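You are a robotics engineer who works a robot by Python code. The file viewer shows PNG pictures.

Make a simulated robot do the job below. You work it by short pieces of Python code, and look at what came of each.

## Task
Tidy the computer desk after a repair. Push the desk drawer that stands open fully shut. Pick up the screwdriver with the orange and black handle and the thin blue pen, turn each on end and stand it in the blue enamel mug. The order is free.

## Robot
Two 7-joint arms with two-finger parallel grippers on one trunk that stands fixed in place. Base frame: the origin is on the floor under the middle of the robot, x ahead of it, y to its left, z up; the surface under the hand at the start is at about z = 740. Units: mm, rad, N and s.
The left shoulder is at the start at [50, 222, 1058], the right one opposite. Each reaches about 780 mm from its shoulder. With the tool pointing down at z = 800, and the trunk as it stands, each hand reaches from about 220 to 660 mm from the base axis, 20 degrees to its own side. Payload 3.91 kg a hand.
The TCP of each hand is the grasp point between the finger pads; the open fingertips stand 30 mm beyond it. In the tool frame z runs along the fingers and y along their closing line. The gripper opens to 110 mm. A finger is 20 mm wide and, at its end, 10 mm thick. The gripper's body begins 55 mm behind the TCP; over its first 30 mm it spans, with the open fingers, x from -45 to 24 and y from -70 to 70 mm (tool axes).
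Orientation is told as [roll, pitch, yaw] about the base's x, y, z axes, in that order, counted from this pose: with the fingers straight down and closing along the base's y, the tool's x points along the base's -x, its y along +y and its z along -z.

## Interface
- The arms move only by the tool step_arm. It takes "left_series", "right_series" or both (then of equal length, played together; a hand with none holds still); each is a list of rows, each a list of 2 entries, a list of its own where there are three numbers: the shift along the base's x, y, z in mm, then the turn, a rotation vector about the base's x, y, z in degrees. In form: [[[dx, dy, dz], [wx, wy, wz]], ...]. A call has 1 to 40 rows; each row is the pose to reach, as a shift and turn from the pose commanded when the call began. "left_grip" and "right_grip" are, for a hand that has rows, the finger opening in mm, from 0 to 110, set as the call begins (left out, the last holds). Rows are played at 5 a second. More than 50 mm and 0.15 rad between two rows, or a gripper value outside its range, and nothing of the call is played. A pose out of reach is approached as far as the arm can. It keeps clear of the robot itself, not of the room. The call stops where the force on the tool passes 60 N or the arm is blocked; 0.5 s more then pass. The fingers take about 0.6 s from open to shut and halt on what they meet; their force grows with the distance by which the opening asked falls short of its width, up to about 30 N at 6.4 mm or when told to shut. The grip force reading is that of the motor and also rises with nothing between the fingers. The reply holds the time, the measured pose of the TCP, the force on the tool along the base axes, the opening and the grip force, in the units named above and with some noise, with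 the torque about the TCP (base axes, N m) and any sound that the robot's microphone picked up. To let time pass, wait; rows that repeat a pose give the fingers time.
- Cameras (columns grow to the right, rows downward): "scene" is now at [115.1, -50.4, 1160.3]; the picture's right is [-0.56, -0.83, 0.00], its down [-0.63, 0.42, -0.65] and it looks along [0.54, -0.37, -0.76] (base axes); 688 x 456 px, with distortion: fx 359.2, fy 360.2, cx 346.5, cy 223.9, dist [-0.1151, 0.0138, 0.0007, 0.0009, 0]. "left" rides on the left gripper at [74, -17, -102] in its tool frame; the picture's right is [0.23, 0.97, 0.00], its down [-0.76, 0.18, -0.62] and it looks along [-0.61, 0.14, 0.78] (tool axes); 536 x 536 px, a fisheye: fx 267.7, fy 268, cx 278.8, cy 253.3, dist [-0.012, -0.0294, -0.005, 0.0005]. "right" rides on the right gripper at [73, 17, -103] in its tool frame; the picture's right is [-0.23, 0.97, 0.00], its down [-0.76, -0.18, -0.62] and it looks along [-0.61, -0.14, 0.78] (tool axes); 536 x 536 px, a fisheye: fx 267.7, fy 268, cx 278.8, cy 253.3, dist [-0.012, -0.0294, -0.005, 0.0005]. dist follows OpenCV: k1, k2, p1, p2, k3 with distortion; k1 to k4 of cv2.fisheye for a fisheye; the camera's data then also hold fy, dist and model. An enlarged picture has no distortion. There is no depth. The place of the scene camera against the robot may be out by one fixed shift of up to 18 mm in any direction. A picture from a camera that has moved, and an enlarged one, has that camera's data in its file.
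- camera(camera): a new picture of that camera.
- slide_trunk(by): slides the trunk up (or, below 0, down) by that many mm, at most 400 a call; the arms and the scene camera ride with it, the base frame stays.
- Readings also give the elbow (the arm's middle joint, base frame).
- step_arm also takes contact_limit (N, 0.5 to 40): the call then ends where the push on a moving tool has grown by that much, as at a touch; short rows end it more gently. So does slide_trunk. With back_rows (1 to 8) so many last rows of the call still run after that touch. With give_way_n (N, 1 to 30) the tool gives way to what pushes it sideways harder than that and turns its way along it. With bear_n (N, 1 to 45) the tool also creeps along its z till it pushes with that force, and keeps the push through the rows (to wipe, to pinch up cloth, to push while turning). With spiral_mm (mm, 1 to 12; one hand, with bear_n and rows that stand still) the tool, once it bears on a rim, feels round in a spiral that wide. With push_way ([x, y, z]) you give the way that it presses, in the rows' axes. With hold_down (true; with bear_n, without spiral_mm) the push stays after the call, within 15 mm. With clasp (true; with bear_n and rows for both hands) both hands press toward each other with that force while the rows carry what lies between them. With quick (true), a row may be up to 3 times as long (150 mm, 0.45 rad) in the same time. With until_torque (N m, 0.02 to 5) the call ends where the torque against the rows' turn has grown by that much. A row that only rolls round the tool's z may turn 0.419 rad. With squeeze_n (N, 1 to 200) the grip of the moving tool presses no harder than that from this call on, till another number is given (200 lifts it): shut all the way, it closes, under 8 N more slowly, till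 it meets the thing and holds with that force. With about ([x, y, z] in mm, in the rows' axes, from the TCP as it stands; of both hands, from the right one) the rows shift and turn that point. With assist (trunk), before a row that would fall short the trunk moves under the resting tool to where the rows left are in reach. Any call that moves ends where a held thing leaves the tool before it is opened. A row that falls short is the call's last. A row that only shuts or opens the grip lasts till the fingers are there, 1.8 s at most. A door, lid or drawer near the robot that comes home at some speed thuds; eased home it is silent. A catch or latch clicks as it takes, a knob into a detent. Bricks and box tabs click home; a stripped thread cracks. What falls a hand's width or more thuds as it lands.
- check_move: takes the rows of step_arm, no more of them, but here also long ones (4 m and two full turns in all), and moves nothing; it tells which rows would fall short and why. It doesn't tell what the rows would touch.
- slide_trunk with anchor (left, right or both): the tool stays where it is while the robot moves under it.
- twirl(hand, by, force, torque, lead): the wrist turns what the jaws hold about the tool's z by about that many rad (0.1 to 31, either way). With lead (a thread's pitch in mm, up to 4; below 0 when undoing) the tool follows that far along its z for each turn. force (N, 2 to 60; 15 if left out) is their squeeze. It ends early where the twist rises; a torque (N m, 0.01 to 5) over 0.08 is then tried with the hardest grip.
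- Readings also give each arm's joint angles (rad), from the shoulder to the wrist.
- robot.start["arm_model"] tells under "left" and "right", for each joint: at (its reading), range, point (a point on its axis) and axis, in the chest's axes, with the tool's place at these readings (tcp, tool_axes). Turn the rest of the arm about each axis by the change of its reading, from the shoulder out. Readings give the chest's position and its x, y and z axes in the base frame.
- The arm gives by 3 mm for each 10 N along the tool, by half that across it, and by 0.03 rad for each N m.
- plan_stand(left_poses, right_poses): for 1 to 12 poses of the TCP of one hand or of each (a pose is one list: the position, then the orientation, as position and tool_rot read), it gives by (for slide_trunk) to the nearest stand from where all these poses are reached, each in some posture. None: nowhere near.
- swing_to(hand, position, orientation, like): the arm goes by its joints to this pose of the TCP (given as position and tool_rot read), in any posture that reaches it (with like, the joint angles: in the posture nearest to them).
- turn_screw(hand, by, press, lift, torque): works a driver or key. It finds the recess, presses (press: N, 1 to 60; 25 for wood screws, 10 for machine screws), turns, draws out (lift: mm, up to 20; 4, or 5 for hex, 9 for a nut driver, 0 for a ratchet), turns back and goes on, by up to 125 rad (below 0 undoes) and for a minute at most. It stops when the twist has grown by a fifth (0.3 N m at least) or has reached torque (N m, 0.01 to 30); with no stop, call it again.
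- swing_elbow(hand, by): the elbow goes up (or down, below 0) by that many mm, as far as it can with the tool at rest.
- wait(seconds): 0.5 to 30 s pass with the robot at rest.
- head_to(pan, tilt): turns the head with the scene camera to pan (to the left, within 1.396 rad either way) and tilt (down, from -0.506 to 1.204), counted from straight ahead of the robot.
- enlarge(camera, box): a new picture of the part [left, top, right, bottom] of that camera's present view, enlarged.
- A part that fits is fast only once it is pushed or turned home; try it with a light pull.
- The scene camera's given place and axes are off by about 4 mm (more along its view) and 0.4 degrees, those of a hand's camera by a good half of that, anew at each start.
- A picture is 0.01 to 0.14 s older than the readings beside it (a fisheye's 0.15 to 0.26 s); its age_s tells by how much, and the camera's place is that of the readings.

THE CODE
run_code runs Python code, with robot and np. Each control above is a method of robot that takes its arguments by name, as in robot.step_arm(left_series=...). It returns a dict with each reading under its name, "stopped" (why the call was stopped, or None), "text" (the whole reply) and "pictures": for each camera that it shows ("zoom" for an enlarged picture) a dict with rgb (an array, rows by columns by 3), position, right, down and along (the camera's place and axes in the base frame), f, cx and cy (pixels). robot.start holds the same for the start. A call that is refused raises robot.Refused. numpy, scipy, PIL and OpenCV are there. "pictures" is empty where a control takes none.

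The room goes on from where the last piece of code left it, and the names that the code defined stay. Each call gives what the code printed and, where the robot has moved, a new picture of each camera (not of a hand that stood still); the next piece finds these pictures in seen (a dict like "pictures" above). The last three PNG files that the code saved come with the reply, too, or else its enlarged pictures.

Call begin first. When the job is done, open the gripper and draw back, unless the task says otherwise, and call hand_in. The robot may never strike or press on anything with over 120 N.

Request:
begin()

```text
The code runs in /workdir/runs/start0.
t: 0.0
left_position: [274.6, -45.2, 1063.3]
left_tool_rot: [-0.001, -0.001, 0.0]
left_wrist_force: [0.5, 1.0, 0.2]
left_moment: [0.02, -0.03, 0.01]
left_opening: 110.0
left_grasp_force: 0.0
left_joint angles: [2.072, 0.119, -1.363, 1.777, -1.025, 1.705, -1.393]
left_elbow: [308.3, 236.7, 1203.3]
right_position: [231.7, -329.7, 1097.4]
right_tool_rot: [-0.001, 0.0, 0.001]
right_wrist_force: [-0.2, 0.7, 0.3]
right_moment: [0.01, -0.01, -0.04]
right_opening: 109.9
right_grasp_force: 0.1
right_joint angles: [0.447, 2.037, 0.246, 2.159, -0.784, 1.862, -2.482]
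right_elbow: [8.4, -484.8, 1191.8]
trunk travel left (down, up): [-300.0, 182.0]
chest position: [0.9, -0.1, 1058.1]
chest axes: [[1.0, 0.0, 0.0], [0.0, 1.0, 0.0], [0.0, 0.0, 1.0]]
head pan, tilt: [-0.592, 0.857]
at 0 s; pictures: scene, right, left
```

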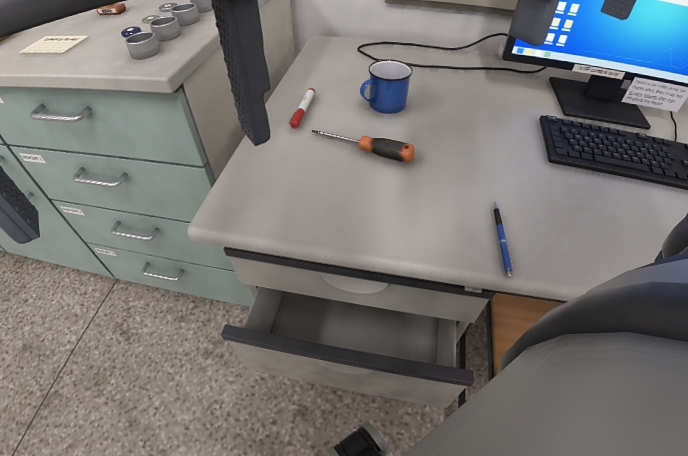

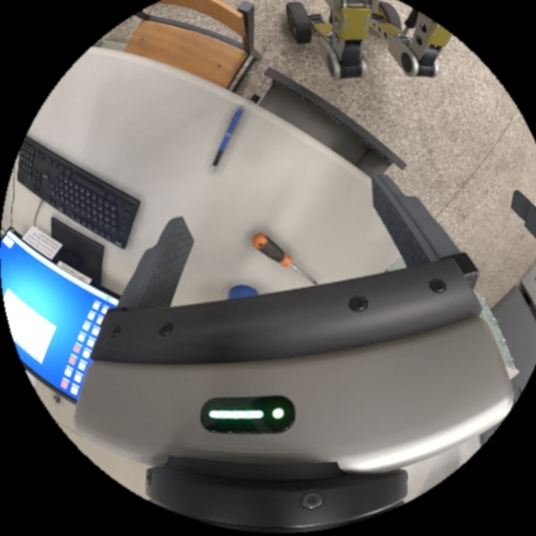

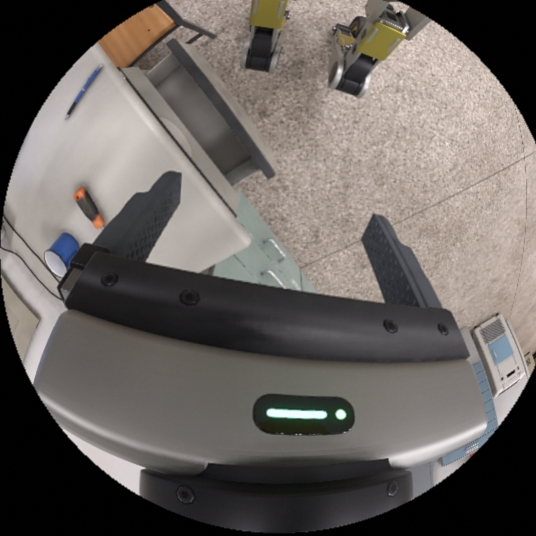

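```python
import json
print(robot.start.keys())
for k,p in robot.start['pictures'].items():
    print(k,{a:(b if a!='rgb' else b.shape) for a,b in p.items()})
print(robot.start['arm_model'])
r1=robot.enlarge(camera='scene',box=[270,40,450,180])
print({a:(b if a!='rgb' else b.shape) for a,b in r1['pictures']['zoom'].items()})
r2=robot.enlarge(camera='scene',box=[200,220,520,430])
r3=robot.enlarge(camera='scene',box=[440,180,580,300])
```

```text
dict_keys(['stopped', 'text', 't', 'left_position', 'left_tool_rot', 'left_wrist_force', 'left_moment', 'left_opening', 'left_grasp_force', 'left_joint angles', 'left_elbow', 'right_position', 'right_tool_rot', 'right_wrist_force', 'right_moment', 'right_opening', 'right_grasp_force', 'right_joint angles', 'right_elbow', 'trunk travel left (down, up)', 'chest position', 'chest axes', 'head pan, tilt', 'pictures', 'arm_model'])
scene {'position': array([ 115.1,  -50.4, 1160.3]), 'right': array([-0.5579, -0.8299,  0.    ]), 'down': array([-0.6272,  0.4216, -0.6549]), 'along': array([ 0.5435, -0.3654, -0.7557]), 'f': 359.2, 'cx': 346.5, 'cy': 223.9, 'fy': 360.2, 'dist': array([-0.1151,  0.0138,  0.0007,  0.0009,  0.    ]), 'model': 'radial', 'age_s': 0.045, 'rgb': (456, 688, 3)}
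right {'position': array([ 159., -314., 1200.]), 'right': array([0.2274, 0.9738, 0.    ]), 'down': array([ 0.7624, -0.178 ,  0.622 ]), 'along': array([ 0.6058, -0.1414, -0.783 ]), 'f': 267.7, 'cx': 278.8, 'cy': 253.3, 'fy': 268.0, 'dist': array([-0.012 , -0.0294, -0.005 ,  0.0005]), 'model': 'fisheye', 'age_s': 0.17, 'rgb': (536, 536, 3)}
left {'position': array([ 200.9,  -61.1, 1166.3]), 'right': array([-2.274e-01,  9.739e-01, -8.000e-04]), 'down': array([0.7614, 0.1783, 0.6234]), 'along': array([ 0.6073,  0.1411, -0.7819]), 'f': 267.7, 'cx': 278.8, 'cy': 253.3, 'fy': 268.0, 'dist': array([-0.012 , -0.0294, -0.005 ,  0.0005]), 'model': 'fisheye', 'age_s': 0.201, 'rgb': (536, 536, 3)}
{'left': {'at': [2.07153, 0.11851, -1.36293, 1.7764, -1.02451, 1.70501, -1.39242], 'range': [[-1.15192, 2.96706], [-0.40143, 2.56563], [-2.56563, 2.56563], [0.03491, 2.51327], [-2.86234, 2.86234], [-2.00713, 2.00713], [-3.00197, 3.00197]], 'point': [[50.0, 157.8, 0.0], [50.0, 222.2, 0.0], [127.8, 232.8, 42.6], [309.3, 238.0, 146.6], [310.2, 146.5, 169.3], [275.8, -44.5, 195.6], [275.8, -44.6, 140.6]], 'axis': [[0.0, -1.0, 0.0], [-0.4801, 0.0, 0.8772], [-0.8711, -0.1182, -0.4767], [0.4912, -0.205, -0.8466], [0.1755, 0.9753, -0.1343], [0.9842, -0.1771, 0.0002], [-0.0001, 0.0005, 1.0]], 'slides': [False, False, False, False, False, False, False], 'tcp': [275.8, -44.6, 5.6], 'tool_axes': [[-1.0, -0.0004, -0.0001], [-0.0004, 1.0, -0.0005], [0.0001, -0.0005, -1.0]]}, 'right': {'at': [0.44628, 2.0375, 0.24696, 2.15862, -0.78313, 1.86174, -2.48256], 'range': [[-1.15192, 2.96706], [-0.40143, 2.56563], [-2.56563, 2.56563], [0.03491, 2.51327], [-2.86234, 2.86234], [-2.00713, 2.00713], [-3.00197, 3.00197]], 'point': [[50.0, -157.8, 0.0], [50.0, -222.2, 0.0], [32.7, -302.0, 36.2], [7.8, -485.8, 133.1],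 [83.0, -445.4, 173.1], [231.3, -330.5, 229.4], [231.3, -330.5, 174.4]], 'axis': [[0.0, -1.0, 0.0], [-0.902, 0.0, -0.4316], [-0.1942, -0.8931, 0.4059], [-0.5943, 0.4363, 0.6756], [0.7572, 0.5867, 0.2871], [-0.6125, 0.7905, -0.0002], [0.0003, 0.0, -1.0]], 'slides': [False, False, False, False, False, False, False], 'tcp': [231.4, -330.5, 39.4], 'tool_axes': [[-1.0, -0.0002, -0.0003], [-0.0002, 1.0, 0.0], [0.0003, 0.0, -1.0]]}}
{'position': array([ 115.1,  -50.4, 1160.3]), 'right': array([-0.5579, -0.8299,  0.    ]), 'down': array([-0.6272,  0.4216, -0.6549]), 'along': array([ 0.5435, -0.3654, -0.7557]), 'f': 1101.4, 'cx': 300.7, 'cy': 586.7, 'age_s': 0.045, 'rgb': (452, 688, 3)}
at 0 s; pictures: 002_zoom.png, 003_zoom.png, 004_zoom.png
```

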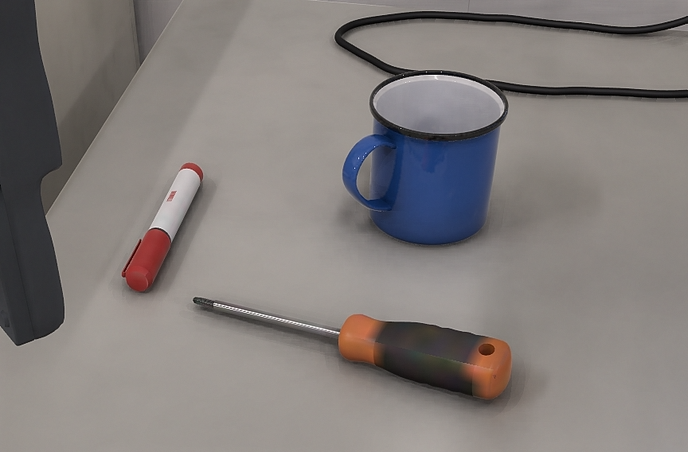

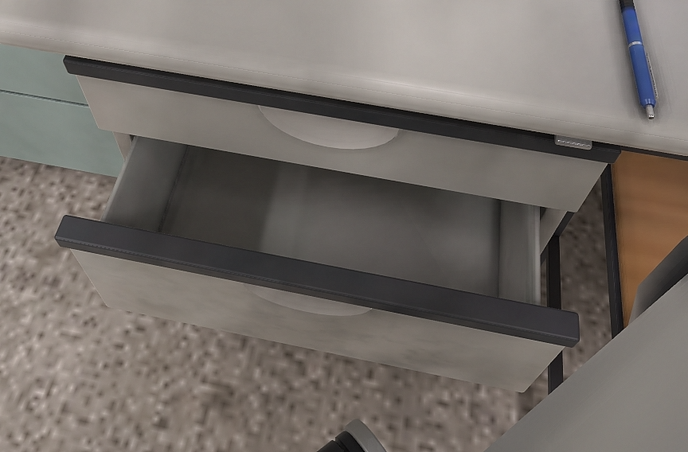

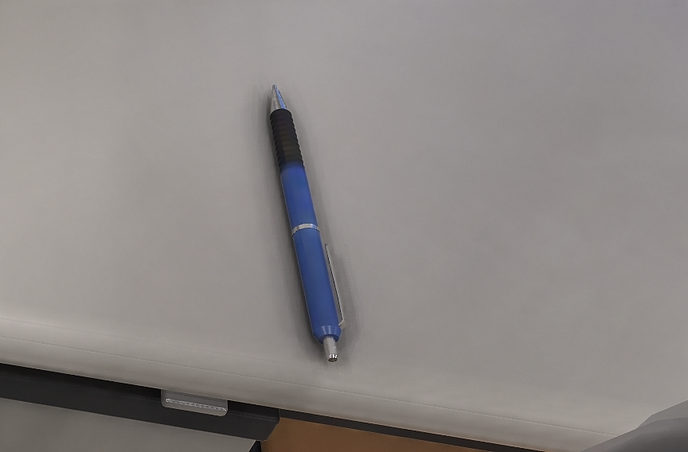

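```python
import cv2
from PIL import Image
from scipy.spatial.transform import Rotation as Rot
np.set_printoptions(precision=1,suppress=True)
def ray(p,u,v):
    f=p['f'];fy=p.get('fy',f)
    K=np.array([[f,0,p['cx']],[0,fy,p['cy']],[0,0,1.]])
    pt=np.array([[[u,v]]],float)
    if p.get('model')=='fisheye':
        x,y=(u-p['cx'])/f,(v-p['cy'])/fy
        rd=np.hypot(x,y); th=rd;k=p['dist']
        for i in range(30):
            g=th*(1+k[0]*th**2+k[1]*th**4+k[2]*th**6+k[3]*th**8)-rd
            dg=1+3*k[0]*th**2+5*k[1]*th**4+7*k[2]*th**6+9*k[3]*th**8
            th-=g/dg
        d=np.array([x/rd*np.sin(th),y/rd*np.sin(th),np.cos(th)])
    elif p.get('model')=='radial':
        x,y=cv2.undistortPointsIter(pt,K,np.array(p['dist']),None,None,(3,100,1e-9))[0,0]
        d=np.array([x,y,1])
    else:
        d=np.array([(u-p['cx'])/f,(v-p['cy'])/fy,1])
    w=d[0]*np.array(p['right'])+d[1]*np.array(p['down'])+d[2]*np.array(p['along'])
    return np.array(p['position'],float),w/np.linalg.norm(w)
def onz(p,u,v,z):
    o,d=ray(p,u,v); return o+d*(z-o[2])/d[2]
def tri(*obs):
    A=np.zeros((3,3));b=np.zeros(3);R=[]
    for p,u,v in obs:
        o,d=ray(p,u,v);M=np.eye(3)-np.outer(d,d);A+=M;b+=M@o;R.append((o,M))
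    x=np.linalg.solve(A,b)
    return x,[round(float(np.linalg.norm(M@(x-o))),1) for o,M in R]
def proj(p,X):
    v=np.array(X,float)-p['position']
    c=np.array([v@p['right'],v@p['down'],v@p['along']])
    f=p['f'];fy=p.get('fy',f)
    if p.get('model')=='fisheye':
        r=np.hypot(c[0],c[1]);th=np.arctan2(r,c[2]);k=p['dist']
        rd=th*(1+k[0]*th**2+k[1]*th**4+k[2]*th**6+k[3]*th**8)
        return np.array([p['cx']+f*rd*c[0]/r,p['cy']+fy*rd*c[1]/r])
    x,y=c[0]/c[2],c[1]/c[2]
    if p.get('model')=='radial':
        k1,k2,p1,p2,k3=p['dist'];r2=x*x+y*y;s=1+k1*r2+k2*r2**2+k3*r2**3
        x,y=x*s+2*p1*x*y+p2*(r2+2*x*x),y*s+p1*(r2+2*y*y)+2*p2*x*y
    return np.array([p['cx']+f*x,p['cy']+fy*y])
S=robot.start['pictures']
z1=r1['pictures']['zoom'];z2=r2['pictures']['zoom'];z3=r3['pictures']['zoom']
print('sd tip',onz(z1,193,301,744),'butt',onz(z1,508,372,755),'neck',onz(z1,342,336,752))
print('marker',onz(z1,137,285,748),onz(z1,194,167,748))
print('mug base front',onz(z1,430,244,740),'rim',[onz(z1,439,104,z) for z in (820,830)])
print('pen',onz(z3,274,85,745),onz(z3,333,360,745))
print('tri pen tip',tri((z3,274,85),(S['right'],213,171),(S['left'],67,119)))
print('tri pen end',tri((z3,333,360),(S['right'],242,105),(S['left'],103,65)))
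print('tri sd butt',tri((z1,508,372),(S['right'],255,238),(S['left'],79,189)))
print('drawer L',tri((z2,56,238),(S['right'],406,168),(S['left'],274,175)))
print('drawer R',tri((z2,579,340),(S['right'],269,68),(S['left'],172,40)))
for u,v in [(190,228),(230,243),(560,297),(310,38)]: print(onz(S['scene'],u,v,740))
a=robot.enlarge(camera='right',box=[230,40,430,200])
b=robot.enlarge(camera='left',box=[110,20,310,220])
```

```text
sd tip [ 655.7 -330.1  744. ] butt [ 477. -440.  755.] neck [ 562.9 -381.9  752. ]
marker [ 686.2 -306.2  748. ] [ 796.5 -413.4  748. ]
mug base front [ 627.7 -502.7  740. ] rim [array([ 658.4, -525.5,  820. ]), array([ 642.5, -511.6,  830. ])]
pen [ 317.5 -480.7  745. ] [ 206.7 -384.9  745. ]
tri pen tip (array([ 298.9, -461.9,  757.1]), [11.4, 6.5, 8.0])
tri pen end (array([ 197.5, -381.2,  745.7]), [8.9, 4.3, 7.2])
tri sd butt (array([ 452.9, -426.7,  763.8]), [12.3, 6.0, 8.2])
drawer L (array([458.5, -13.9, 534.6]), [9.9, 3.6, 8.2])
drawer R (array([ 138.9, -329.6,  540.2]), [6.6, 4.6, 3.3])
[547.5 -45.  740. ]
[483.5 -87.6 740. ]
[ 144.7 -422.6  740. ]
[1086.3 -571.7  740. ]
at 0 s; pictures: 005_zoom.png, 006_zoom.png
```

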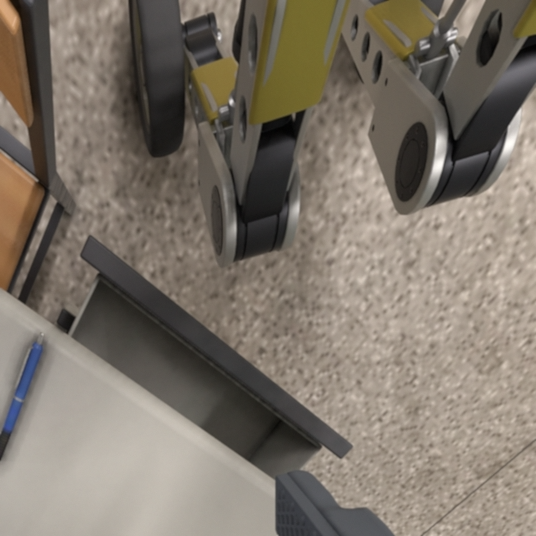

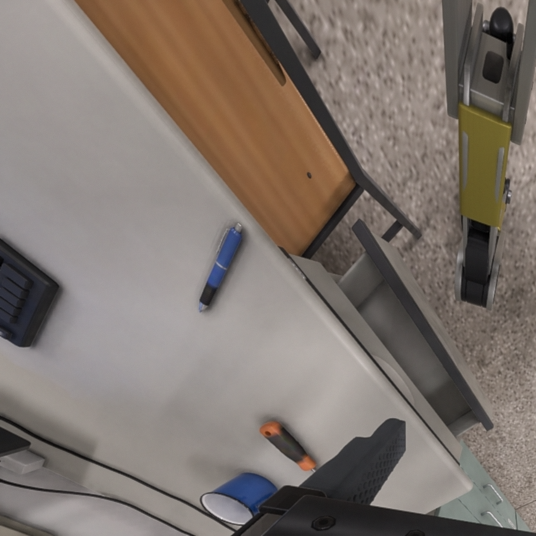

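```python
print('kneeR',tri((S['right'],350,77),(S['left'],258,70)))
print('kneeL',tri((S['right'],423,74),(S['left'],347,95)))
print('drawer L',tri((S['right'],406,168),(S['left'],274,175)))
print('drawer R',tri((S['right'],269,68),(S['left'],172,40)))
R0=np.diag([-1.,1,-1])
def Rof(rpy): return Rot.from_euler('xyz',rpy).as_matrix()@R0
def rpy_of(R): return Rot.from_matrix(R@R0.T).as_euler('xyz')
last=robot.start
cmd={h:[np.array(last[h+'_position'],float),Rof(last[h+'_tool_rot'])] for h in ('left','right')}
def rows_to(h,P,R,step=35,ang=0.12,n=None):
    p0,Rc=cmd[h]
    d=np.array(P,float)-p0; w=Rot.from_matrix(R@Rc.T).as_rotvec()
    if n is None: n=int(max(1,np.ceil(np.linalg.norm(d)/step),np.ceil(np.linalg.norm(w)/ang)))
    return [[list(map(float,d*i/n)),list(map(float,np.degrees(w)*i/n))] for i in range(1,n+1)]
def brief(r,h):
    print('t',r['t'],'stopped',r['stopped'],h,'pos',r[h+'_position'],'rot',list(r[h+'_tool_rot']),'F',r[h+'_wrist_force'],'open',r[h+'_opening'],'gf',r[h+'_grasp_force'],'elbow',r[h+'_elbow'],'q',list(r[h+'_joint angles']),'chest',r['chest position'])
def sync(r,h): cmd[h]=[np.array(r[h+'_position'],float),Rof(r[h+'_tool_rot'])]
def go(h,P,R=None,grip=None,step=35,ang=0.12,hold=0,n=None,**kw):
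    global last
    if R is None: R=cmd[h][1]
    rows=rows_to(h,P,R,step,ang,n); rows+= [rows[-1]]*hold
    a={h+'_series':rows}
    if grip is not None: a[h+'_grip']=grip
    r=robot.step_arm(**a,**kw); last=r
    if r['stopped'] or np.linalg.norm(np.array(r[h+'_position'])-P)>4:
        sync(r,h); print(r['text'])
    else:
        cmd[h]=[np.array(P,float),R]; brief(r,h)
    return r
def chk(h,P,R=None,**k):
    if R is None: R=cmd[h][1]
    r=robot.check_move(**{h+'_series':rows_to(h,P,R,**k)}); print(r['text']); return r
chk('right',[480,-400,950],Rof([0,0,0]))
```

```text
kneeR (array([ 196.7, -118.1,  419.2]), [1.1, 1.1])
kneeL (array([197.9, 134.1, 402.9]), [7.5, 7.5])
drawer L (array([455.7, -16. , 530.4]), [3.9, 3.9])
drawer R (array([ 134.9, -331.9,  529. ]), [0.6, 0.6])
every row is in reach
at 0 s; pictures: scene
```

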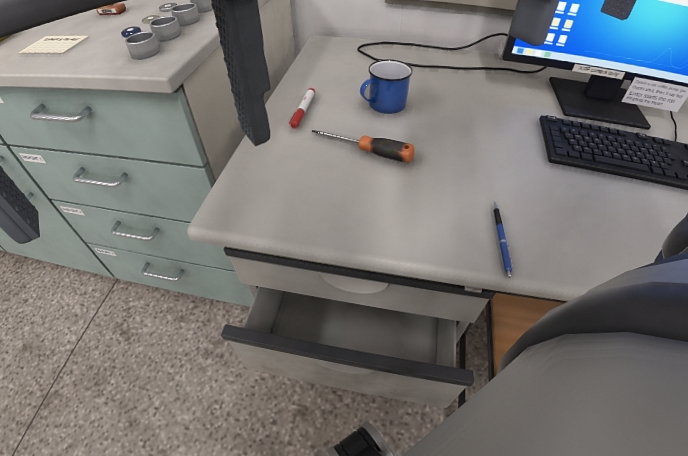

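```python
np.set_printoptions(precision=3,suppress=True)
views={}
r=go('right',[330,-420,920],Rof([0,0,0]),hold=3)
views['A']=robot.camera(camera='right')['pictures']['right']
pa=proj(views['A'],[255,-425,745]);print(pa)
views['Apen']=robot.enlarge(camera='right',box=[int(pa[0]-100),int(max(0,pa[1]-100)),int(pa[0]+100),int(max(0,pa[1]-100)+200)])['pictures']['zoom']
```

```text
t 2.1 stopped None right pos [328.7, -419.6, 919.1] rot [-0.001, 0.0, 0.001] F [0.3, 0.1, -0.4] open 109.9 gf 0.1 elbow [58.8, -516.8, 1100.7] q [0.319, 1.71, -0.23, 2.021, -1.412, 1.595, -2.728] chest [0.9, -0.1, 1058.3]
[257.136  79.633]
at 2 s; pictures: scene, right, 011_zoom.png
```

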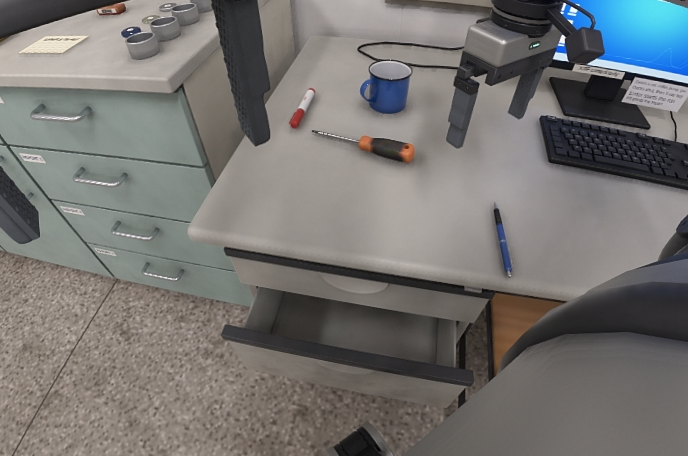

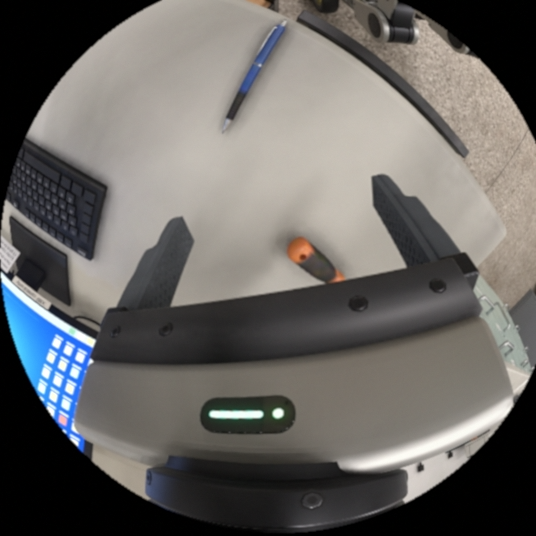

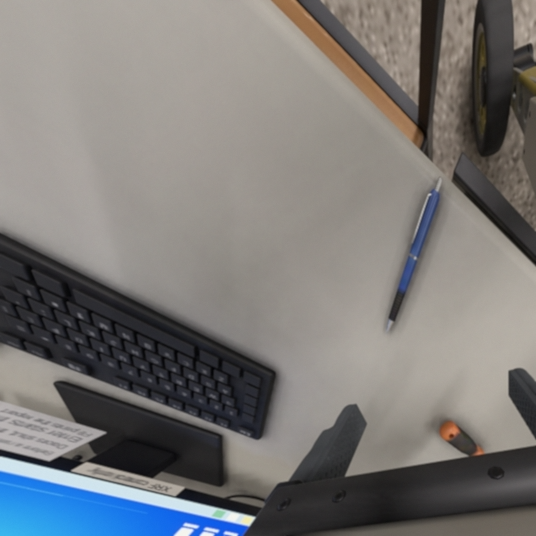

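```python
def zoom(cam,X,half=50,p=None):
    if p is None: p=robot.camera(camera=cam)['pictures'][cam]
    u,v=proj(p,X); H,W=p['rgb'].shape[:2]
    l=int(np.clip(u-half,0,W-2*half)); t=int(np.clip(v-half,0,H-2*half))
    return robot.enlarge(camera=cam,box=[l,t,l+2*half,t+2*half])['pictures']['zoom']
views['Apen2']=zoom('right',[255,-425,745],65)
r=go('right',[540,-400,930],Rof([0,-0.25,0]),hold=3)
views['B']=robot.camera(camera='right')['pictures']['right']
views['Bsd']=zoom('right',[560,-380,750],100)
views['Bscene']=robot.camera(camera='scene')['pictures']['scene']
```

```text
t 4.3 stopped None right pos [537.9, -401.1, 931.2] rot [-0.003, -0.25, 0.002] F [-0.4, 0.9, 0.5] open 109.9 gf 0.0 elbow [229.7, -454.4, 1004.8] q [1.19, 0.935, -0.766, 1.372, -1.984, 1.751, -2.892] chest [0.6, -0.1, 1058.8]
at 4 s; pictures: scene, right, 014_zoom.png, 018_zoom.png
```

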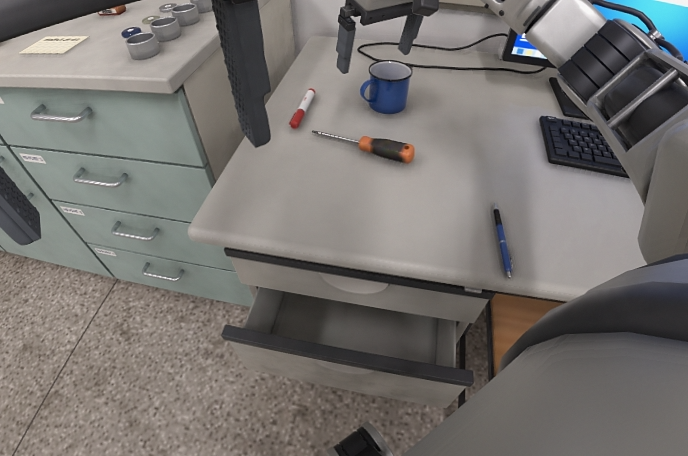

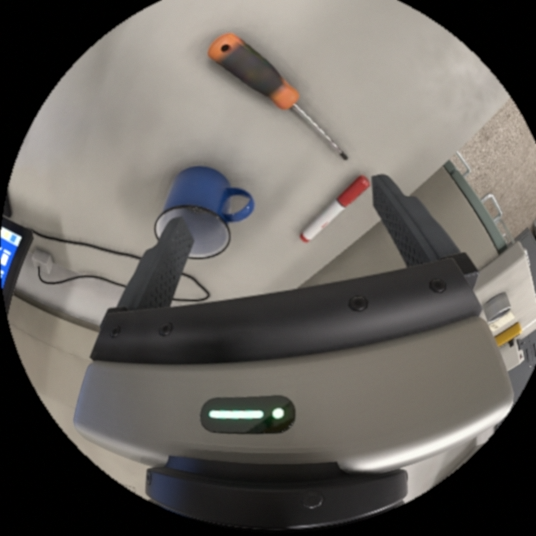

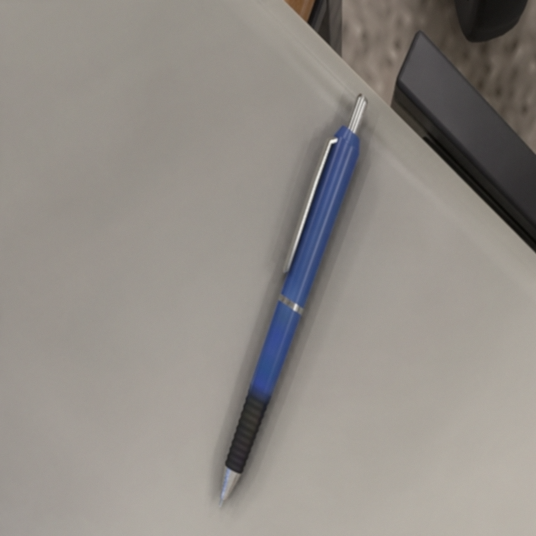

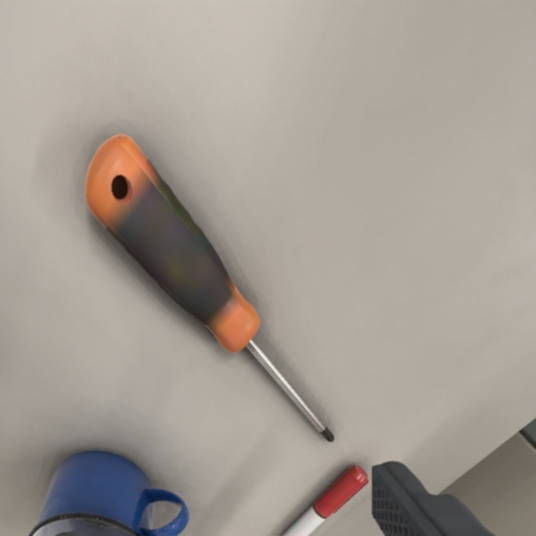

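```python
r=go('right',[560,-470,940],Rof([0,-0.45,0]),hold=3)
views['C']=robot.camera(camera='right')['pictures']['right']
views['Cmug']=zoom('right',[635,-510,790],60)
views['Csd']=zoom('right',[560,-380,750],90)
```

```text
t 6.8 stopped None right pos [559.0, -471.1, 939.7] rot [0.005, -0.452, -0.01] F [0.3, 0.0, -0.2] open 109.9 gf 0.1 elbow [188.9, -484.1, 1080.7] q [1.744, 1.141, -1.644, 1.26, -1.581, 1.223, -3.009] chest [0.1, -0.4, 1057.3]
at 7 s; pictures: scene, right, 024_zoom.png, 026_zoom.png
```

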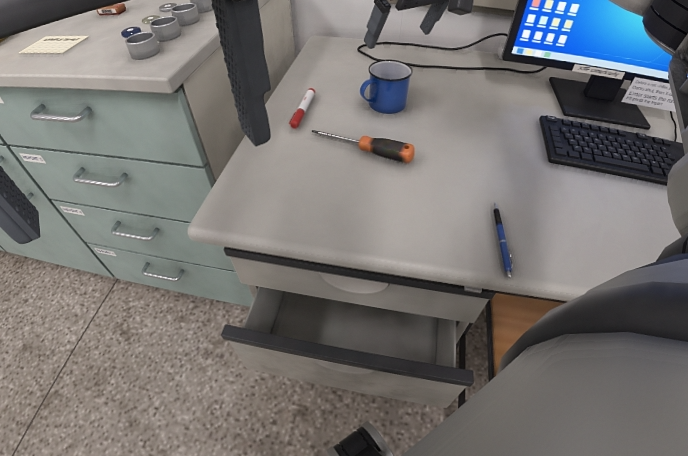

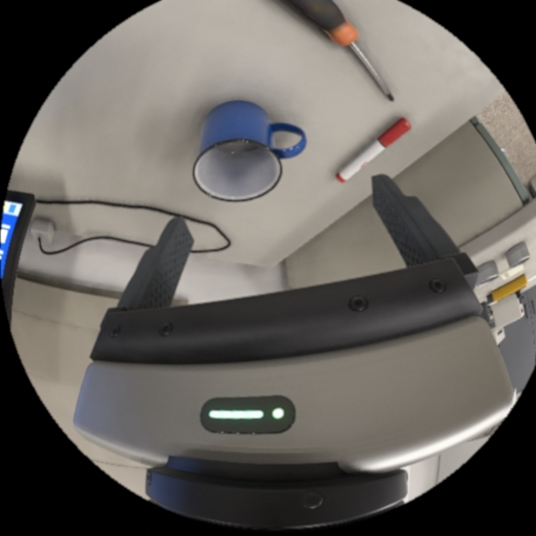

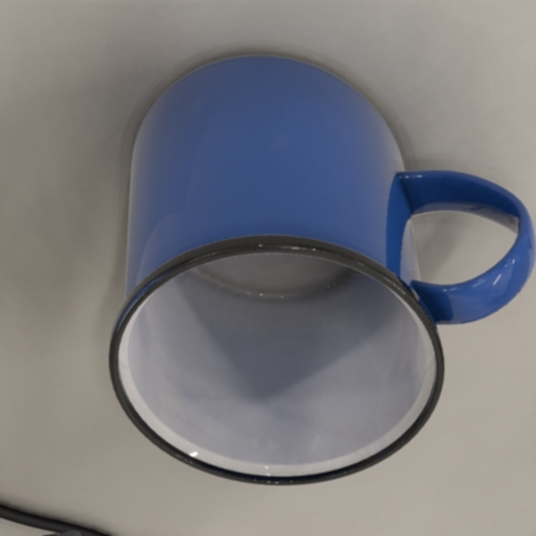

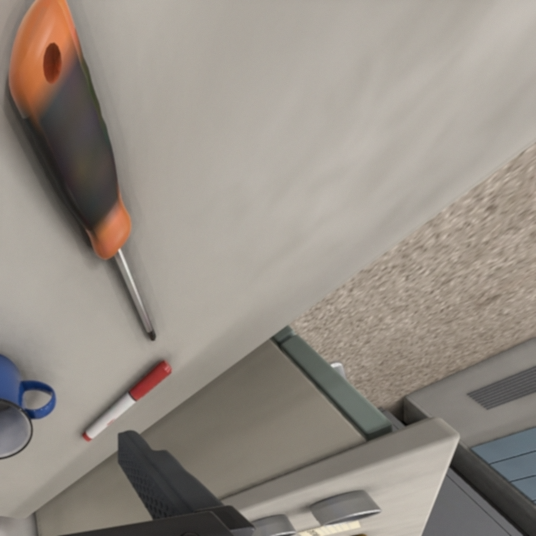

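```python
np.set_printoptions(precision=1,suppress=True)
V=views
print('sd tip',tri((V['Bsd'],332,440),(V['Csd'],154,339)))
print('sd neck',tri((V['Bsd'],249,344),(V['Csd'],117,252)))
print('sd hole',tri((V['Bsd'],120,187),(V['Csd'],52,62)))
print('sd hole',tri((V['Bsd'],120,187),(V['Csd'],52,62),(V['A'],301,252)))
print('pen tip',tri((V['Apen2'],221,507),(S['right'],213,171),(S['left'],67,119)))
print('pen end',tri((V['Apen2'],362,95),(S['right'],242,105),(S['left'],103,65)))
print('pen on 745',onz(V['Apen2'],221,507,745),onz(V['Apen2'],362,95,745))
from scipy.optimize import least_squares
# scene camera shift + points
pts={'tip':[(V['Bsd'],332,440),(V['Csd'],154,339),(z1,193,300)],
'neck':[(V['Bsd'],249,344),(V['Csd'],117,252),(z1,340,333)],
'hole':[(V['Bsd'],120,187),(V['Csd'],52,62),(V['A'],301,252),(z1,487,349)],
'ptip':[(V['Apen2'],221,507),(S['right'],213,171),(S['left'],67,119),(z3,274,85)],
'pend':[(V['Apen2'],362,95),(S['right'],242,105),(S['left'],103,65),(z3,333,360)],
'pring':[(V['Apen2'],290,304),(z3,306,228)],
'dL':[(z2,56,238),(S['right'],406,168),(S['left'],274,175)],
'dR':[(z2,579,340),(S['right'],269,68),(S['left'],172,40)]}
def shifted(p,s):
    q=dict(p)
    if any(p is z for z in (z1,z2,z3)): q['position']=p['position']+s
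    return q
def res(s):
    out=[]
    for k,obs in pts.items():
        ob=[(shifted(p,s),u,v) for p,u,v in obs]
        x,_=tri(*ob)
        for p,u,v in ob:
            o,d=ray(p,u,v); out+=list((x-o-d*(d@(x-o)))/np.linalg.norm(x-o)*400)
    return np.array(out)
sol=least_squares(res,np.zeros(3),loss='soft_l1'); sh=sol.x; print('shift',sh)
for k,obs in pts.items(): print(k,tri(*[(shifted(p,sh),u,v) for p,u,v in obs]))
rimC=[(110,355),(117,325),(140,286),(190,252),(265,236),(340,246),(400,281),(435,325),(444,370),(430,415),(385,458),(330,479),(280,485),(220,475),(160,445),(122,400)]
rimS=[(370,101),(380,84),(405,73),(437,70),(475,77),(500,91),(508,108),(499,127),(470,139),(440,141),(405,135),(378,119)]
def rr(x):
    o=[]
    for p,l in ((V['Cmug'],rimC),(shifted(z1,sh),rimS)):
        for u,v in l: o.append(np.linalg.norm(onz(p,u,v,x[2])[:2]-x[:2])-x[3])
    return o
s2=least_squares(rr,[640,-510,825,42]);print('rim',s2.x,np.std(s2.fun))
for u,v in [(258,55),(180,78),(340,78)]:
    print(np.linalg.norm(onz(V['Cmug'],u,v,743)[:2]-s2.x[:2]))
```

```text
sd tip (array([ 625.2, -328. ,  748. ]), [0.2, 0.2])
sd neck (array([ 543.2, -377.4,  755.3]), [0.3, 0.3])
sd hole (array([ 463.4, -420.4,  773.9]), [0.0, 0.0])
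sd hole (array([ 463.8, -421.4,  761.4]), [1.2, 2.7, 2.1])
pen tip (array([ 301.2, -475.7,  732.9]), [3.2, 1.9, 2.6])
pen end (array([ 193.1, -383. ,  737.7]), [1.7, 3.2, 1.7])
pen on 745 [ 302.1 -474.1  745. ] [ 193.7 -382.2  745. ]
shift [-11.7  -2.6 -14.2]
tip (array([ 629.6, -325.7,  741.7]), [1.0, 0.8, 0.3])
neck (array([ 545.1, -376.7,  748.3]), [0.8, 1.7, 1.7])
hole (array([ 463.3, -421.4,  765.2]), [0.9, 2.3, 3.4, 1.8])
ptip (array([ 300.7, -474.2,  737.3]), [3.2, 2.2, 3.2, 2.1])
pend (array([ 193.2, -382.9,  737.3]), [1.8, 3.2, 1.6, 0.6])
pring (array([ 239. , -420.6,  741.2]), [0.5, 0.5])
dL (array([458.5, -12.9, 521.1]), [2.7, 5.1, 3.6])
dR (array([ 134.5, -332.1,  527.8]), [0.7, 0.4, 0.9])
rim [ 634.3 -515.3  814.4   45.9] 1.58505127722892
44.34363007766037
43.72454805335655
44.10580835088396
at 7 s; pictures: none, as the robot has not moved
```

```python
np.set_printoptions(precision=2,suppress=True)
nn=np.array([0.702,-0.712,0]);nn/=np.linalg.norm(nn);tt=np.array([-nn[1],nn[0],0]);Z=np.array([0,0,1.])
def ntz(p): return np.array([p@nn,p@tt,p[2]])
def frame(z,x):
    z=np.array(z,float);z/=np.linalg.norm(z);x=np.array(x,float);x-=z*(x@z);x/=np.linalg.norm(x)
    return np.column_stack([x,np.cross(z,x),z])
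z2s=shifted(z2,sh);z3s=shifted(z3,sh);z1s=shifted(z1,sh)
print('open front',ntz(np.array([458.5,-12.9,521])),ntz(np.array([134.5,-332,528])))
print('desk edge',ntz(onz(z2s,100,50,732)),ntz(onz(z2s,660,148,732)))
def ont(p,u,v,t):
    o,d=ray(p,u,v);return o+d*(t-o@tt)/(d@tt)
def onn(p,u,v,n):
    o,d=ray(p,u,v);return o+d*(n-o@nn)/(d@nn)
print('top drawer L top',ntz(ont(z2s,64,60,317)),'L bottom',ntz(ont(z2s,98,128,317)),'R top',ntz(ont(z2s,619,154,-138)),'R bottom',ntz(ont(z2s,578,211,-138)))
print('open L bottom',ntz(ont(z2s,108,306,317)),'R',ntz(ont(z2s,524,392,-138)))
for th in (40,50):
  for t in (120,200):
    s,c=np.sin(np.radians(th)),np.cos(np.radians(th))
    R=frame(nn*s-Z*c,-nn)
    P=[nn*n+tt*t+Z*490-30*R[:,2] for n in (300,450)]
    po=[list(map(float,p))+list(map(float,rpy_of(R))) for p in P]
    for h in ('left','right'):
        try: print(th,t,h,robot.plan_stand(**{h+'_poses':po})['text'])
        except Exception as e: print(e)
```

```text
open front [331.09 317.44 521.  ] [ 330.84 -137.32  528.  ]
desk edge [392.6  251.48 732.  ] [ 389.53 -136.04  732.  ]
top drawer L top [428.75 317.   655.32] L bottom [434.44 317.   537.76] R top [ 431.99 -138.    651.57] R bottom [ 439.05 -138.    537.89]
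open L bottom [336.78 317.   319.19] R [ 339.55 -138.    323.31]
40 120 left by: None
40 120 right by: None
40 200 left by: -200.0
40 200 right by: -100.0
50 120 left by: None
50 120 right by: None
50 200 left by: None
50 200 right by: -100.0
at 7 s; pictures: scene
```

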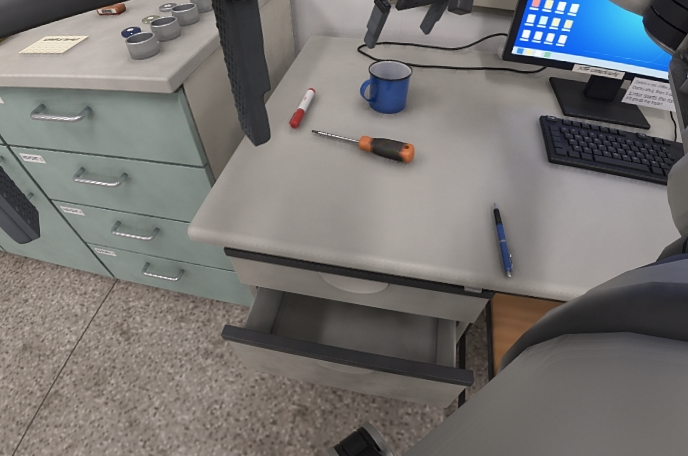

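```python
AM=robot.start['arm_model']
def fk(h,q,chest=np.array([0.9,-0.1,1058.1])):
    m=AM[h];T=np.eye(4);pts=[]
    for i in range(7):
        p=np.array(m['point'][i]);ax=np.array(m['axis'][i]);ax=ax/np.linalg.norm(ax)
        pts.append(T[:3,:3]@p+T[:3,3]+chest)
        Ri=Rot.from_rotvec(ax*(q[i]-m['at'][i])).as_matrix()
        Ti=np.eye(4);Ti[:3,:3]=Ri;Ti[:3,3]=p-Ri@p;T=T@Ti
    return T[:3,:3]@np.array(m['tcp'])+T[:3,3]+chest,T[:3,:3]@np.array(m['tool_axes']).T,np.array(pts)
print(fk('right',last['right_joint angles'])[0],last['right_position'])
rng=np.random.default_rng(0)
def ik(h,P,R,q0=None,dz=0,tries=6,marg=0.05):
    lo,hi=np.array(AM[h]['range']).T;lo=lo+marg;hi=hi-marg;ch=np.array([0.9,-0.1,1058.1+dz]);out=[]
    for k in range(tries):
        qs=np.clip(q0,lo+1e-3,hi-1e-3) if (q0 is not None and k==0) else rng.uniform(lo,hi)
        def f(q):
            p,Rq,_=fk(h,q,ch);return np.r_[p-P,200*Rot.from_matrix(Rq@R.T).as_rotvec(),0.3*(q-qs)]
        s=least_squares(f,qs,bounds=(lo,hi),max_nfev=60)
        e=np.linalg.norm(s.fun[:6]);out.append((e,s.x,fk(h,s.x,ch)[2]))
    return out
for h in ('left','right'):
    pts_=fk(h,AM[h]['at'])[2];print(np.linalg.norm(pts_[3]-pts_[1]),np.linalg.norm(pts_[5]-pts_[3]))
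def pushpose(th,t,n,z=500,up=1,yaw=0):
    s,c=np.sin(np.radians(th)),np.cos(np.radians(th))
    d=Rot.from_euler('z',yaw,degrees=True).apply(nn)
    R=frame(d*s-Z*c,d*up)
    return nn*n+tt*t+Z*z-30*R[:,2],R
for h in ('left','right'):
 for up in (1,-1):
  for th in (30,45):
    for t in (90,170,250):
        o=[]
        for ns in ((315,),(440,),(315,440)):
            po=[]
            for n in ns:
                P,R=pushpose(th,t,n,505,up);po.append(list(map(float,P))+list(map(float,rpy_of(R))))
            o.append(robot.plan_stand(**{h+'_poses':po})['by'])
        print(h,up,th,t,o)
```

```text
[ 561.18 -470.13  940.76] [559.0, -471.1, 939.7]
298.29128381499845 288.6684949903609
298.2975192655815 288.6936611704525
left 1 30 90 [None, -300.0, None]
left 1 30 170 [-100.0, -300.0, -300.0]
left 1 30 250 [-100.0, -300.0, -300.0]
left 1 45 90 [None, -200.0, None]
left 1 45 170 [-100.0, -200.0, -200.0]
left 1 45 250 [-100.0, -200.0, -200.0]
left -1 30 90 [None, -300.0, None]
left -1 30 170 [-100.0, -300.0, -300.0]
left -1 30 250 [-100.0, -300.0, -300.0]
left -1 45 90 [None, -200.0, None]
left -1 45 170 [None, -200.0, None]
left -1 45 250 [-100.0, -200.0, -200.0]
right 1 30 90 [None, 0.0, None]
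right 1 30 170 [0.0, -100.0, -100.0]
right 1 30 250 [-100.0, -100.0, -100.0]
right 1 45 90 [None, 0.0, None]
right 1 45 170 [-100.0, -100.0, -100.0]
right 1 45 250 [-200.0, -200.0, -200.0]
right -1 30 90 [None, 0.0, None]
right -1 30 170 [0.0, -100.0, -100.0]
right -1 30 250 [-100.0, -100.0, -100.0]
right -1 45 90 [None, 0.0, None]
right -1 45 170 [-100.0, -100.0, -100.0]
right -1 45 250 [-200.0, -200.0, -200.0]
at 7 s; pictures: scene
```

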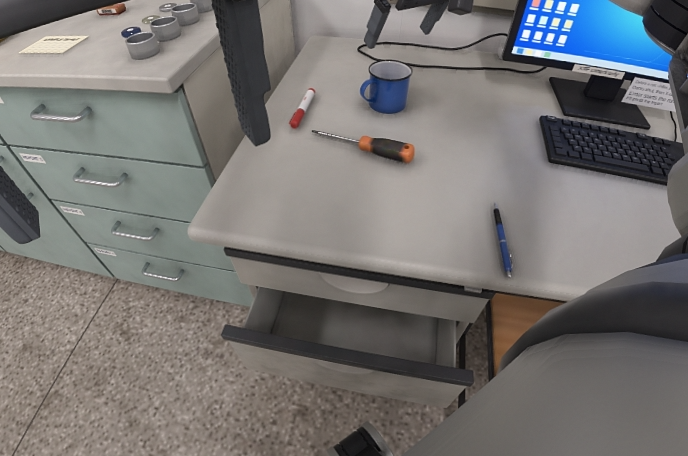

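```python
import time
t0=time.time()
def ps(h,poses):
    po=[list(map(float,P))+list(map(float,rpy_of(R))) for P,R in poses]
    return robot.plan_stand(**{h+'_poses':po})['by']
for t in (-90,-20,50,120,170):
  for yaw in (0,30):
    print(t,yaw,'start',[ps('right',[pushpose(th,t,318,505,1,yaw)]) for th in (5,15,25)],'end',[ps('right',[pushpose(th,t,440,505,1,yaw)]) for th in (35,45)])
for t in (200,280):
  for yaw in (0,-30):
    print('L',t,yaw,'start',[ps('left',[pushpose(th,t,318,505,1,yaw)]) for th in (15,30)],'end',[ps('left',[pushpose(th,t,440,505,1,yaw)]) for th in (40,55,70)])
print(time.time()-t0)
```

```text
-90 0 start [0.0, 0.0, 0.0] end [0.0, 0.0]
-90 30 start [0.0, 0.0, 0.0] end [0.0, 0.0]
-20 0 start [0.0, None, None] end [0.0, 0.0]
-20 30 start [None, None, None] end [0.0, 0.0]
50 0 start [0.0, 0.0, 0.0] end [0.0, 0.0]
50 30 start [0.0, 0.0, -100.0] end [0.0, 0.0]
120 0 start [0.0, 0.0, 0.0] end [0.0, 0.0]
120 30 start [0.0, 0.0, 0.0] end [0.0, 0.0]
170 0 start [0.0, 0.0, 0.0] end [-100.0, -100.0]
170 30 start [0.0, 0.0, 0.0] end [0.0, 0.0]
L 200 0 start [-100.0, -100.0] end [-200.0, -200.0, -200.0]
L 200 -30 start [-100.0, -100.0] end [-300.0, -300.0, -300.0]
L 280 0 start [-100.0, -100.0] end [-200.0, -200.0, -200.0]
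L 280 -30 start [-100.0, -100.0] end [-300.0, -300.0, -300.0]
17.19160008430481
at 7 s; pictures: scene
```

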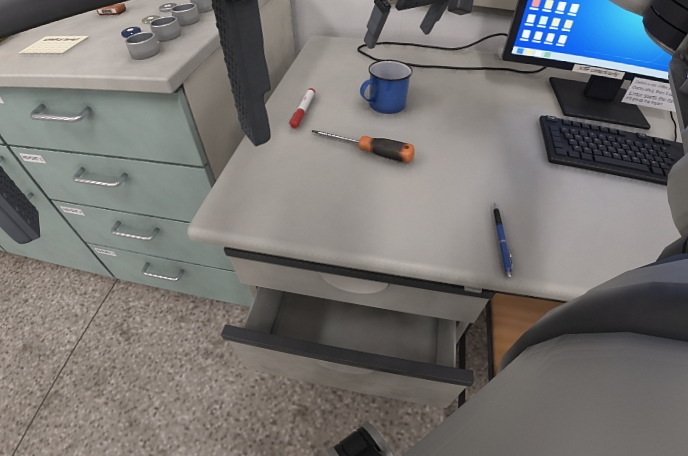

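```python
def hd(deg): return np.array([np.cos(np.radians(deg)),np.sin(np.radians(deg)),0])
def graspR(a,al):  # a: horizontal unit vector to the end that goes up; camera on that side
    s,c=np.sin(np.radians(al)),np.cos(np.radians(al))
    return frame(-Z*c-a*s,a)
def standR(head,al):
    s,c=np.sin(np.radians(al)),np.cos(np.radians(al))
    return frame(hd(head)*c-Z*s,Z)
a=hd(30.8)
G=np.array([528,-387,752.])
mug=np.array([634.3,-515.3,0])
for al in (0,10,20,30):
    R=graspR(a,al)
    print(al,'grasp',ps('right',[(G-16*R[:,2],R)]),ps('right',[(G-16*R[:,2]+Z*100,R)]),'stand',[ps('right',[(mug+Z*z-16*standR(hh,al)[:,2],standR(hh,al)) for z in (830,940)]) for hh in (-45,-25,0,20)])
    for e,q,pt in ik('right',G-16*R[:,2],R,tries=4): print('   ',round(e,1),q,pt[3])
```

```text
code11:14: UserWarning: Gimbal lock detected. Setting third angle to zero since it is not possible to uniquely determine all angles.
  print(al,'grasp',ps('right',[(G-16*R[:,2],R)]),ps('right',[(G-16*R[:,2]+Z*100,R)]),'stand',[ps('right',[(mug+Z*z-16*standR(hh,al)[:,2],standR(hh,al)) for z in (830,940)]) for hh in (-45,-25,0,20)])
0 grasp -100.0 0.0 stand [-200.0, -100.0, -200.0, -200.0]
    0.0 [ 1.84  0.71 -2.52  1.14 -0.99  1.   -0.38] [ 279.57 -408.42 1103.38]
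    195.8 [ 1.64 -0.35  2.42  1.13 -2.81 -0.62 -2.95] [ 335.21 -132.18 1063.11]
    189.2 [ 1.34  0.06  2.41  0.08 -2.81 -1.4  -2.95] [ 335.67 -251.86  974.38]
    22.5 [-1.1   2.52  0.27  1.31  2.41 -0.77  2.69] [ 277.55 -392.36 1151.32]
10 grasp -100.0 0.0 stand [-100.0, -100.0, -100.0, -100.0]
    0.0 [ 1.56 -0.16  1.98  0.95 -1.98 -1.28  1.9 ] [ 347.64 -194.28 1046.3 ]
    0.0 [ 1.65 -0.1   2.21  0.95  0.92  1.19 -1.18] [ 348.59 -208.28 1070.81]
    311.2 [ 1.32  0.48 -2.52  0.08 -2.81 -1.9  -2.95] [ 308.81 -347.91  976.33]
    311.2 [ 1.32  0.48 -2.52  0.08 -2.81 -1.9  -2.95] [ 308.82 -347.9   976.33]
20 grasp -100.0 0.0 stand [-100.0, -100.0, -100.0, -100.0]
    71.2 [ 1.64  0.72 -2.09  1.25  1.57 -1.4  -2.95] [ 285.48 -406.49 1063.77]
    0.0 [ 1.45 -0.1   1.81  0.7   1.14  1.47 -1.07] [ 346.09 -211.27 1016.63]
    0.0 [ 1.43  0.57 -1.75  0.7  -1.58  1.63 -0.4 ] [ 309.3  -365.62 1017.19]
    253.2 [ 2.92  2.45 -2.52  2.03  0.98 -1.68  2.49] [  17.33 -421.57  838.68]
30 grasp None None stand [-100.0, -100.0, -100.0, -100.0]
    2.6 [ 1.31  0.14  0.93  0.14 -1.24 -1.76  2.35] [ 336.63 -278.71  993.66]
    137.9 [ 1.27 -0.    2.52  0.08  2.81 -1.68  2.53] [ 329.97 -233.78  953.38]
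    2.6 [ 1.39  0.14  2.21  0.14  0.62  1.68 -0.77] [ 336.63 -278.72  993.66]
    2.6 [ 1.38  0.13  2.08  0.14  0.74  1.69 -0.77] [ 336.63 -278.71  993.66]
at 7 s; pictures: scene
```

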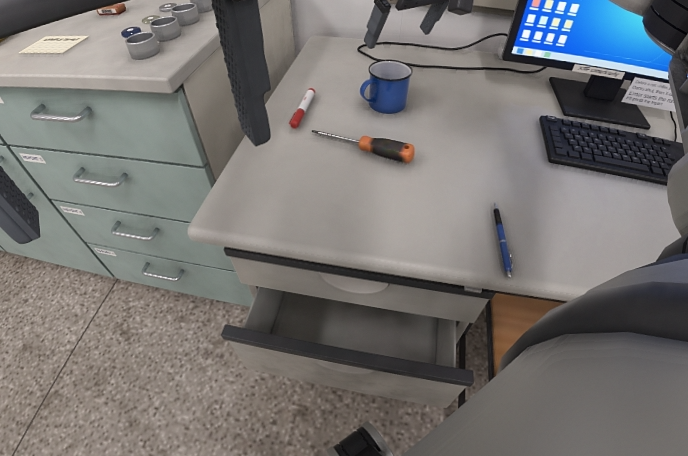

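```python
def path_rows(h,wps,step=35,ang=0.12):
    p0,Rb=cmd[h];rows=[];pp,Rp=p0,Rb
    for P,R in wps:
        P=np.array(P,float);w=Rot.from_matrix(R@Rp.T).as_rotvec();d=P-pp
        n=int(max(1,np.ceil(np.linalg.norm(d)/step),np.ceil(np.linalg.norm(w)/ang)))
        for i in range(1,n+1):
            Ri=Rot.from_rotvec(w*i/n).as_matrix()@Rp
            rows.append([list(map(float,pp+d*i/n-p0)),list(map(float,np.degrees(Rot.from_matrix(Ri@Rb.T).as_rotvec())))])
        pp,Rp=P,R
    return rows
def chkp(h,wps,step=4000,ang=1.0):
    rows=path_rows(h,wps,step,ang)
    r=robot.check_move(**{h+'_series':rows});print(len(rows),r['text']);return r
for al in (12,20):
    Rg=graspR(a,al);Pg=G-16*Rg[:,2]
    Rs=standR(-20,al);Ps=mug+Z*830-16*Rs[:,2]
    w=[([480,-400,930],Rof([0,0,-1.2])),(Pg+Z*110,Rg),(Pg,Rg),(Pg+Z*170,Rg),(Ps+Z*120,Rs),(Ps,Rs)]
    chkp('right',w)
```

```text
9 right hand would fall short: row 8, 9 (row 8: joint 3, 7 at its end (1 is at the shoulder); short by 28.0 mm and 1.972 rad; another posture of the arm reaches the last pose; with assist the robot looks for a place from which the rows are in reach)
9 right hand would fall short: row 8, 9 (row 8: joint 3, 7 at its end (1 is at the shoulder); short by 30.0 mm and 2.094 rad; another posture of the arm reaches the last pose; with assist the robot looks for a place from which the rows are in reach)
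at 7 s; pictures: scene
```

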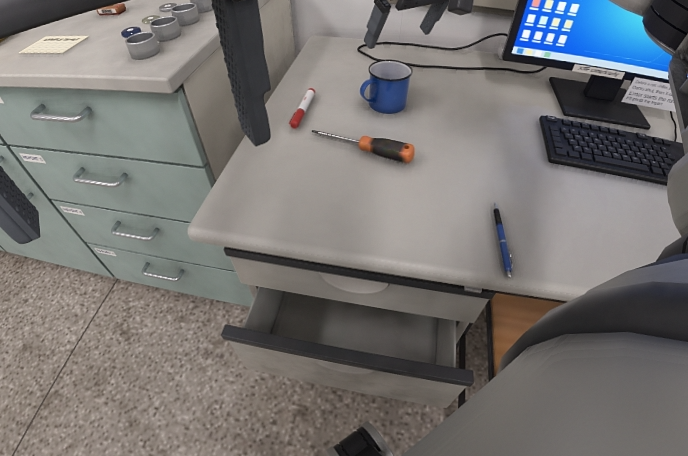

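```python
al=18
Rg=graspR(a,al);Pg=G-16*Rg[:,2]
for hh in (-45,-30,-10,0,15,30):
    Rs=standR(hh,al);Ps=mug+Z*830-16*Rs[:,2]
    Rm=standR(30.8,al)
    w=[([480,-400,930],Rof([0,0,-1.2])),(Pg+Z*110,Rg),(Pg,Rg),(Pg+Z*170,Rg),([560,-400,950],Rm),(Ps+Z*120,Rs),(Ps,Rs)]
    print(hh);chkp('right',w,ang=0.8)
    for e,q,pt in ik('right',Ps,Rs,tries=3):
        if e<2: print('   ',round(e,1),q,pt[3])
```

```text
-45
11 right hand would fall short: row 9, 10, 11 (row 9: joint 7 at its end (1 is at the shoulder); short by 34.0 mm and 3.229 rad; another posture of the arm reaches the last pose; with assist the robot looks for a place from which the rows are in reach)
    0.0 [ 0.64  0.66 -0.44  1.25 -0.33 -0.99 -1.93] [ 208.43 -398.48  876.08]
    0.0 [ 0.64  0.66 -0.44  1.25  2.81  0.99  1.21] [ 208.46 -398.56  876.19]
-30
11 right hand would fall short: row 10, 11 (row 10: the arm is stretched; short by 39.0 mm and 3.63 rad; another posture of the arm reaches the last pose; with assist the robot looks for a place from which the rows are in reach)
    0.0 [ 0.52  0.27  0.33  1.33 -0.13 -0.65 -2.95] [ 208.36 -307.17  819.38]
    0.0 [ 1.66 -0.05  2.33  1.33  0.12 -0.64  0.81] [ 348.87 -221.92 1071.9 ]
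-10
10 right hand would fall short: row 9 (row 9: the arm is stretched; short by 87.0 mm and 3.84 rad; another posture of the arm reaches the last pose; with assist the robot looks for a place from which the rows are in reach)
    0.1 [ 1.   -0.05  1.32  1.26  0.22 -1.    1.8 ] [ 304.48 -227.19  901.09]
    0.0 [ 1.48  0.    2.03  1.26 -0.15 -1.02  1.21] [ 346.42 -240.68 1021.96]
    0.0 [ 0.56  0.28  0.55  1.26  0.58 -0.77  2.48] [ 214.3  -316.02  826.81]
0
10 right hand would fall short: row 9, 10 (row 9: joint 7 at its end (1 is at the shoulder); short by 78.0 mm and 3.508 rad; another posture of the arm reaches the last pose; with assist the robot looks for a place from which the rows are in reach)
    0.0 [ 1.73  0.33  2.52  1.15  2.51  1.02 -2.29] [ 327.74 -329.97 1085.4 ]
    0.0 [ 0.54  0.44  0.45  1.15 -2.22  0.81 -0.82] [ 202.69 -357.6   839.84]
15
10 every row is in reach
    0.0 [ 1.28  1.1  -1.76  0.87 -2.81 -0.5   1.25] [ 195.79 -478.61 1010.18]
    0.0 [ 0.66  0.92 -0.39  0.87  2.07 -0.65  1.91] [ 180.52 -453.93  921.98]
30
10 right hand would fall short: row 10 (row 10: the arm is stretched; short by 21.0 mm and 0.0 rad; the last pose is in reach with the trunk moved by -50.0 mm; with assist the robot looks for a place from which the rows are in reach)
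at 7 s; pictures: scene
```

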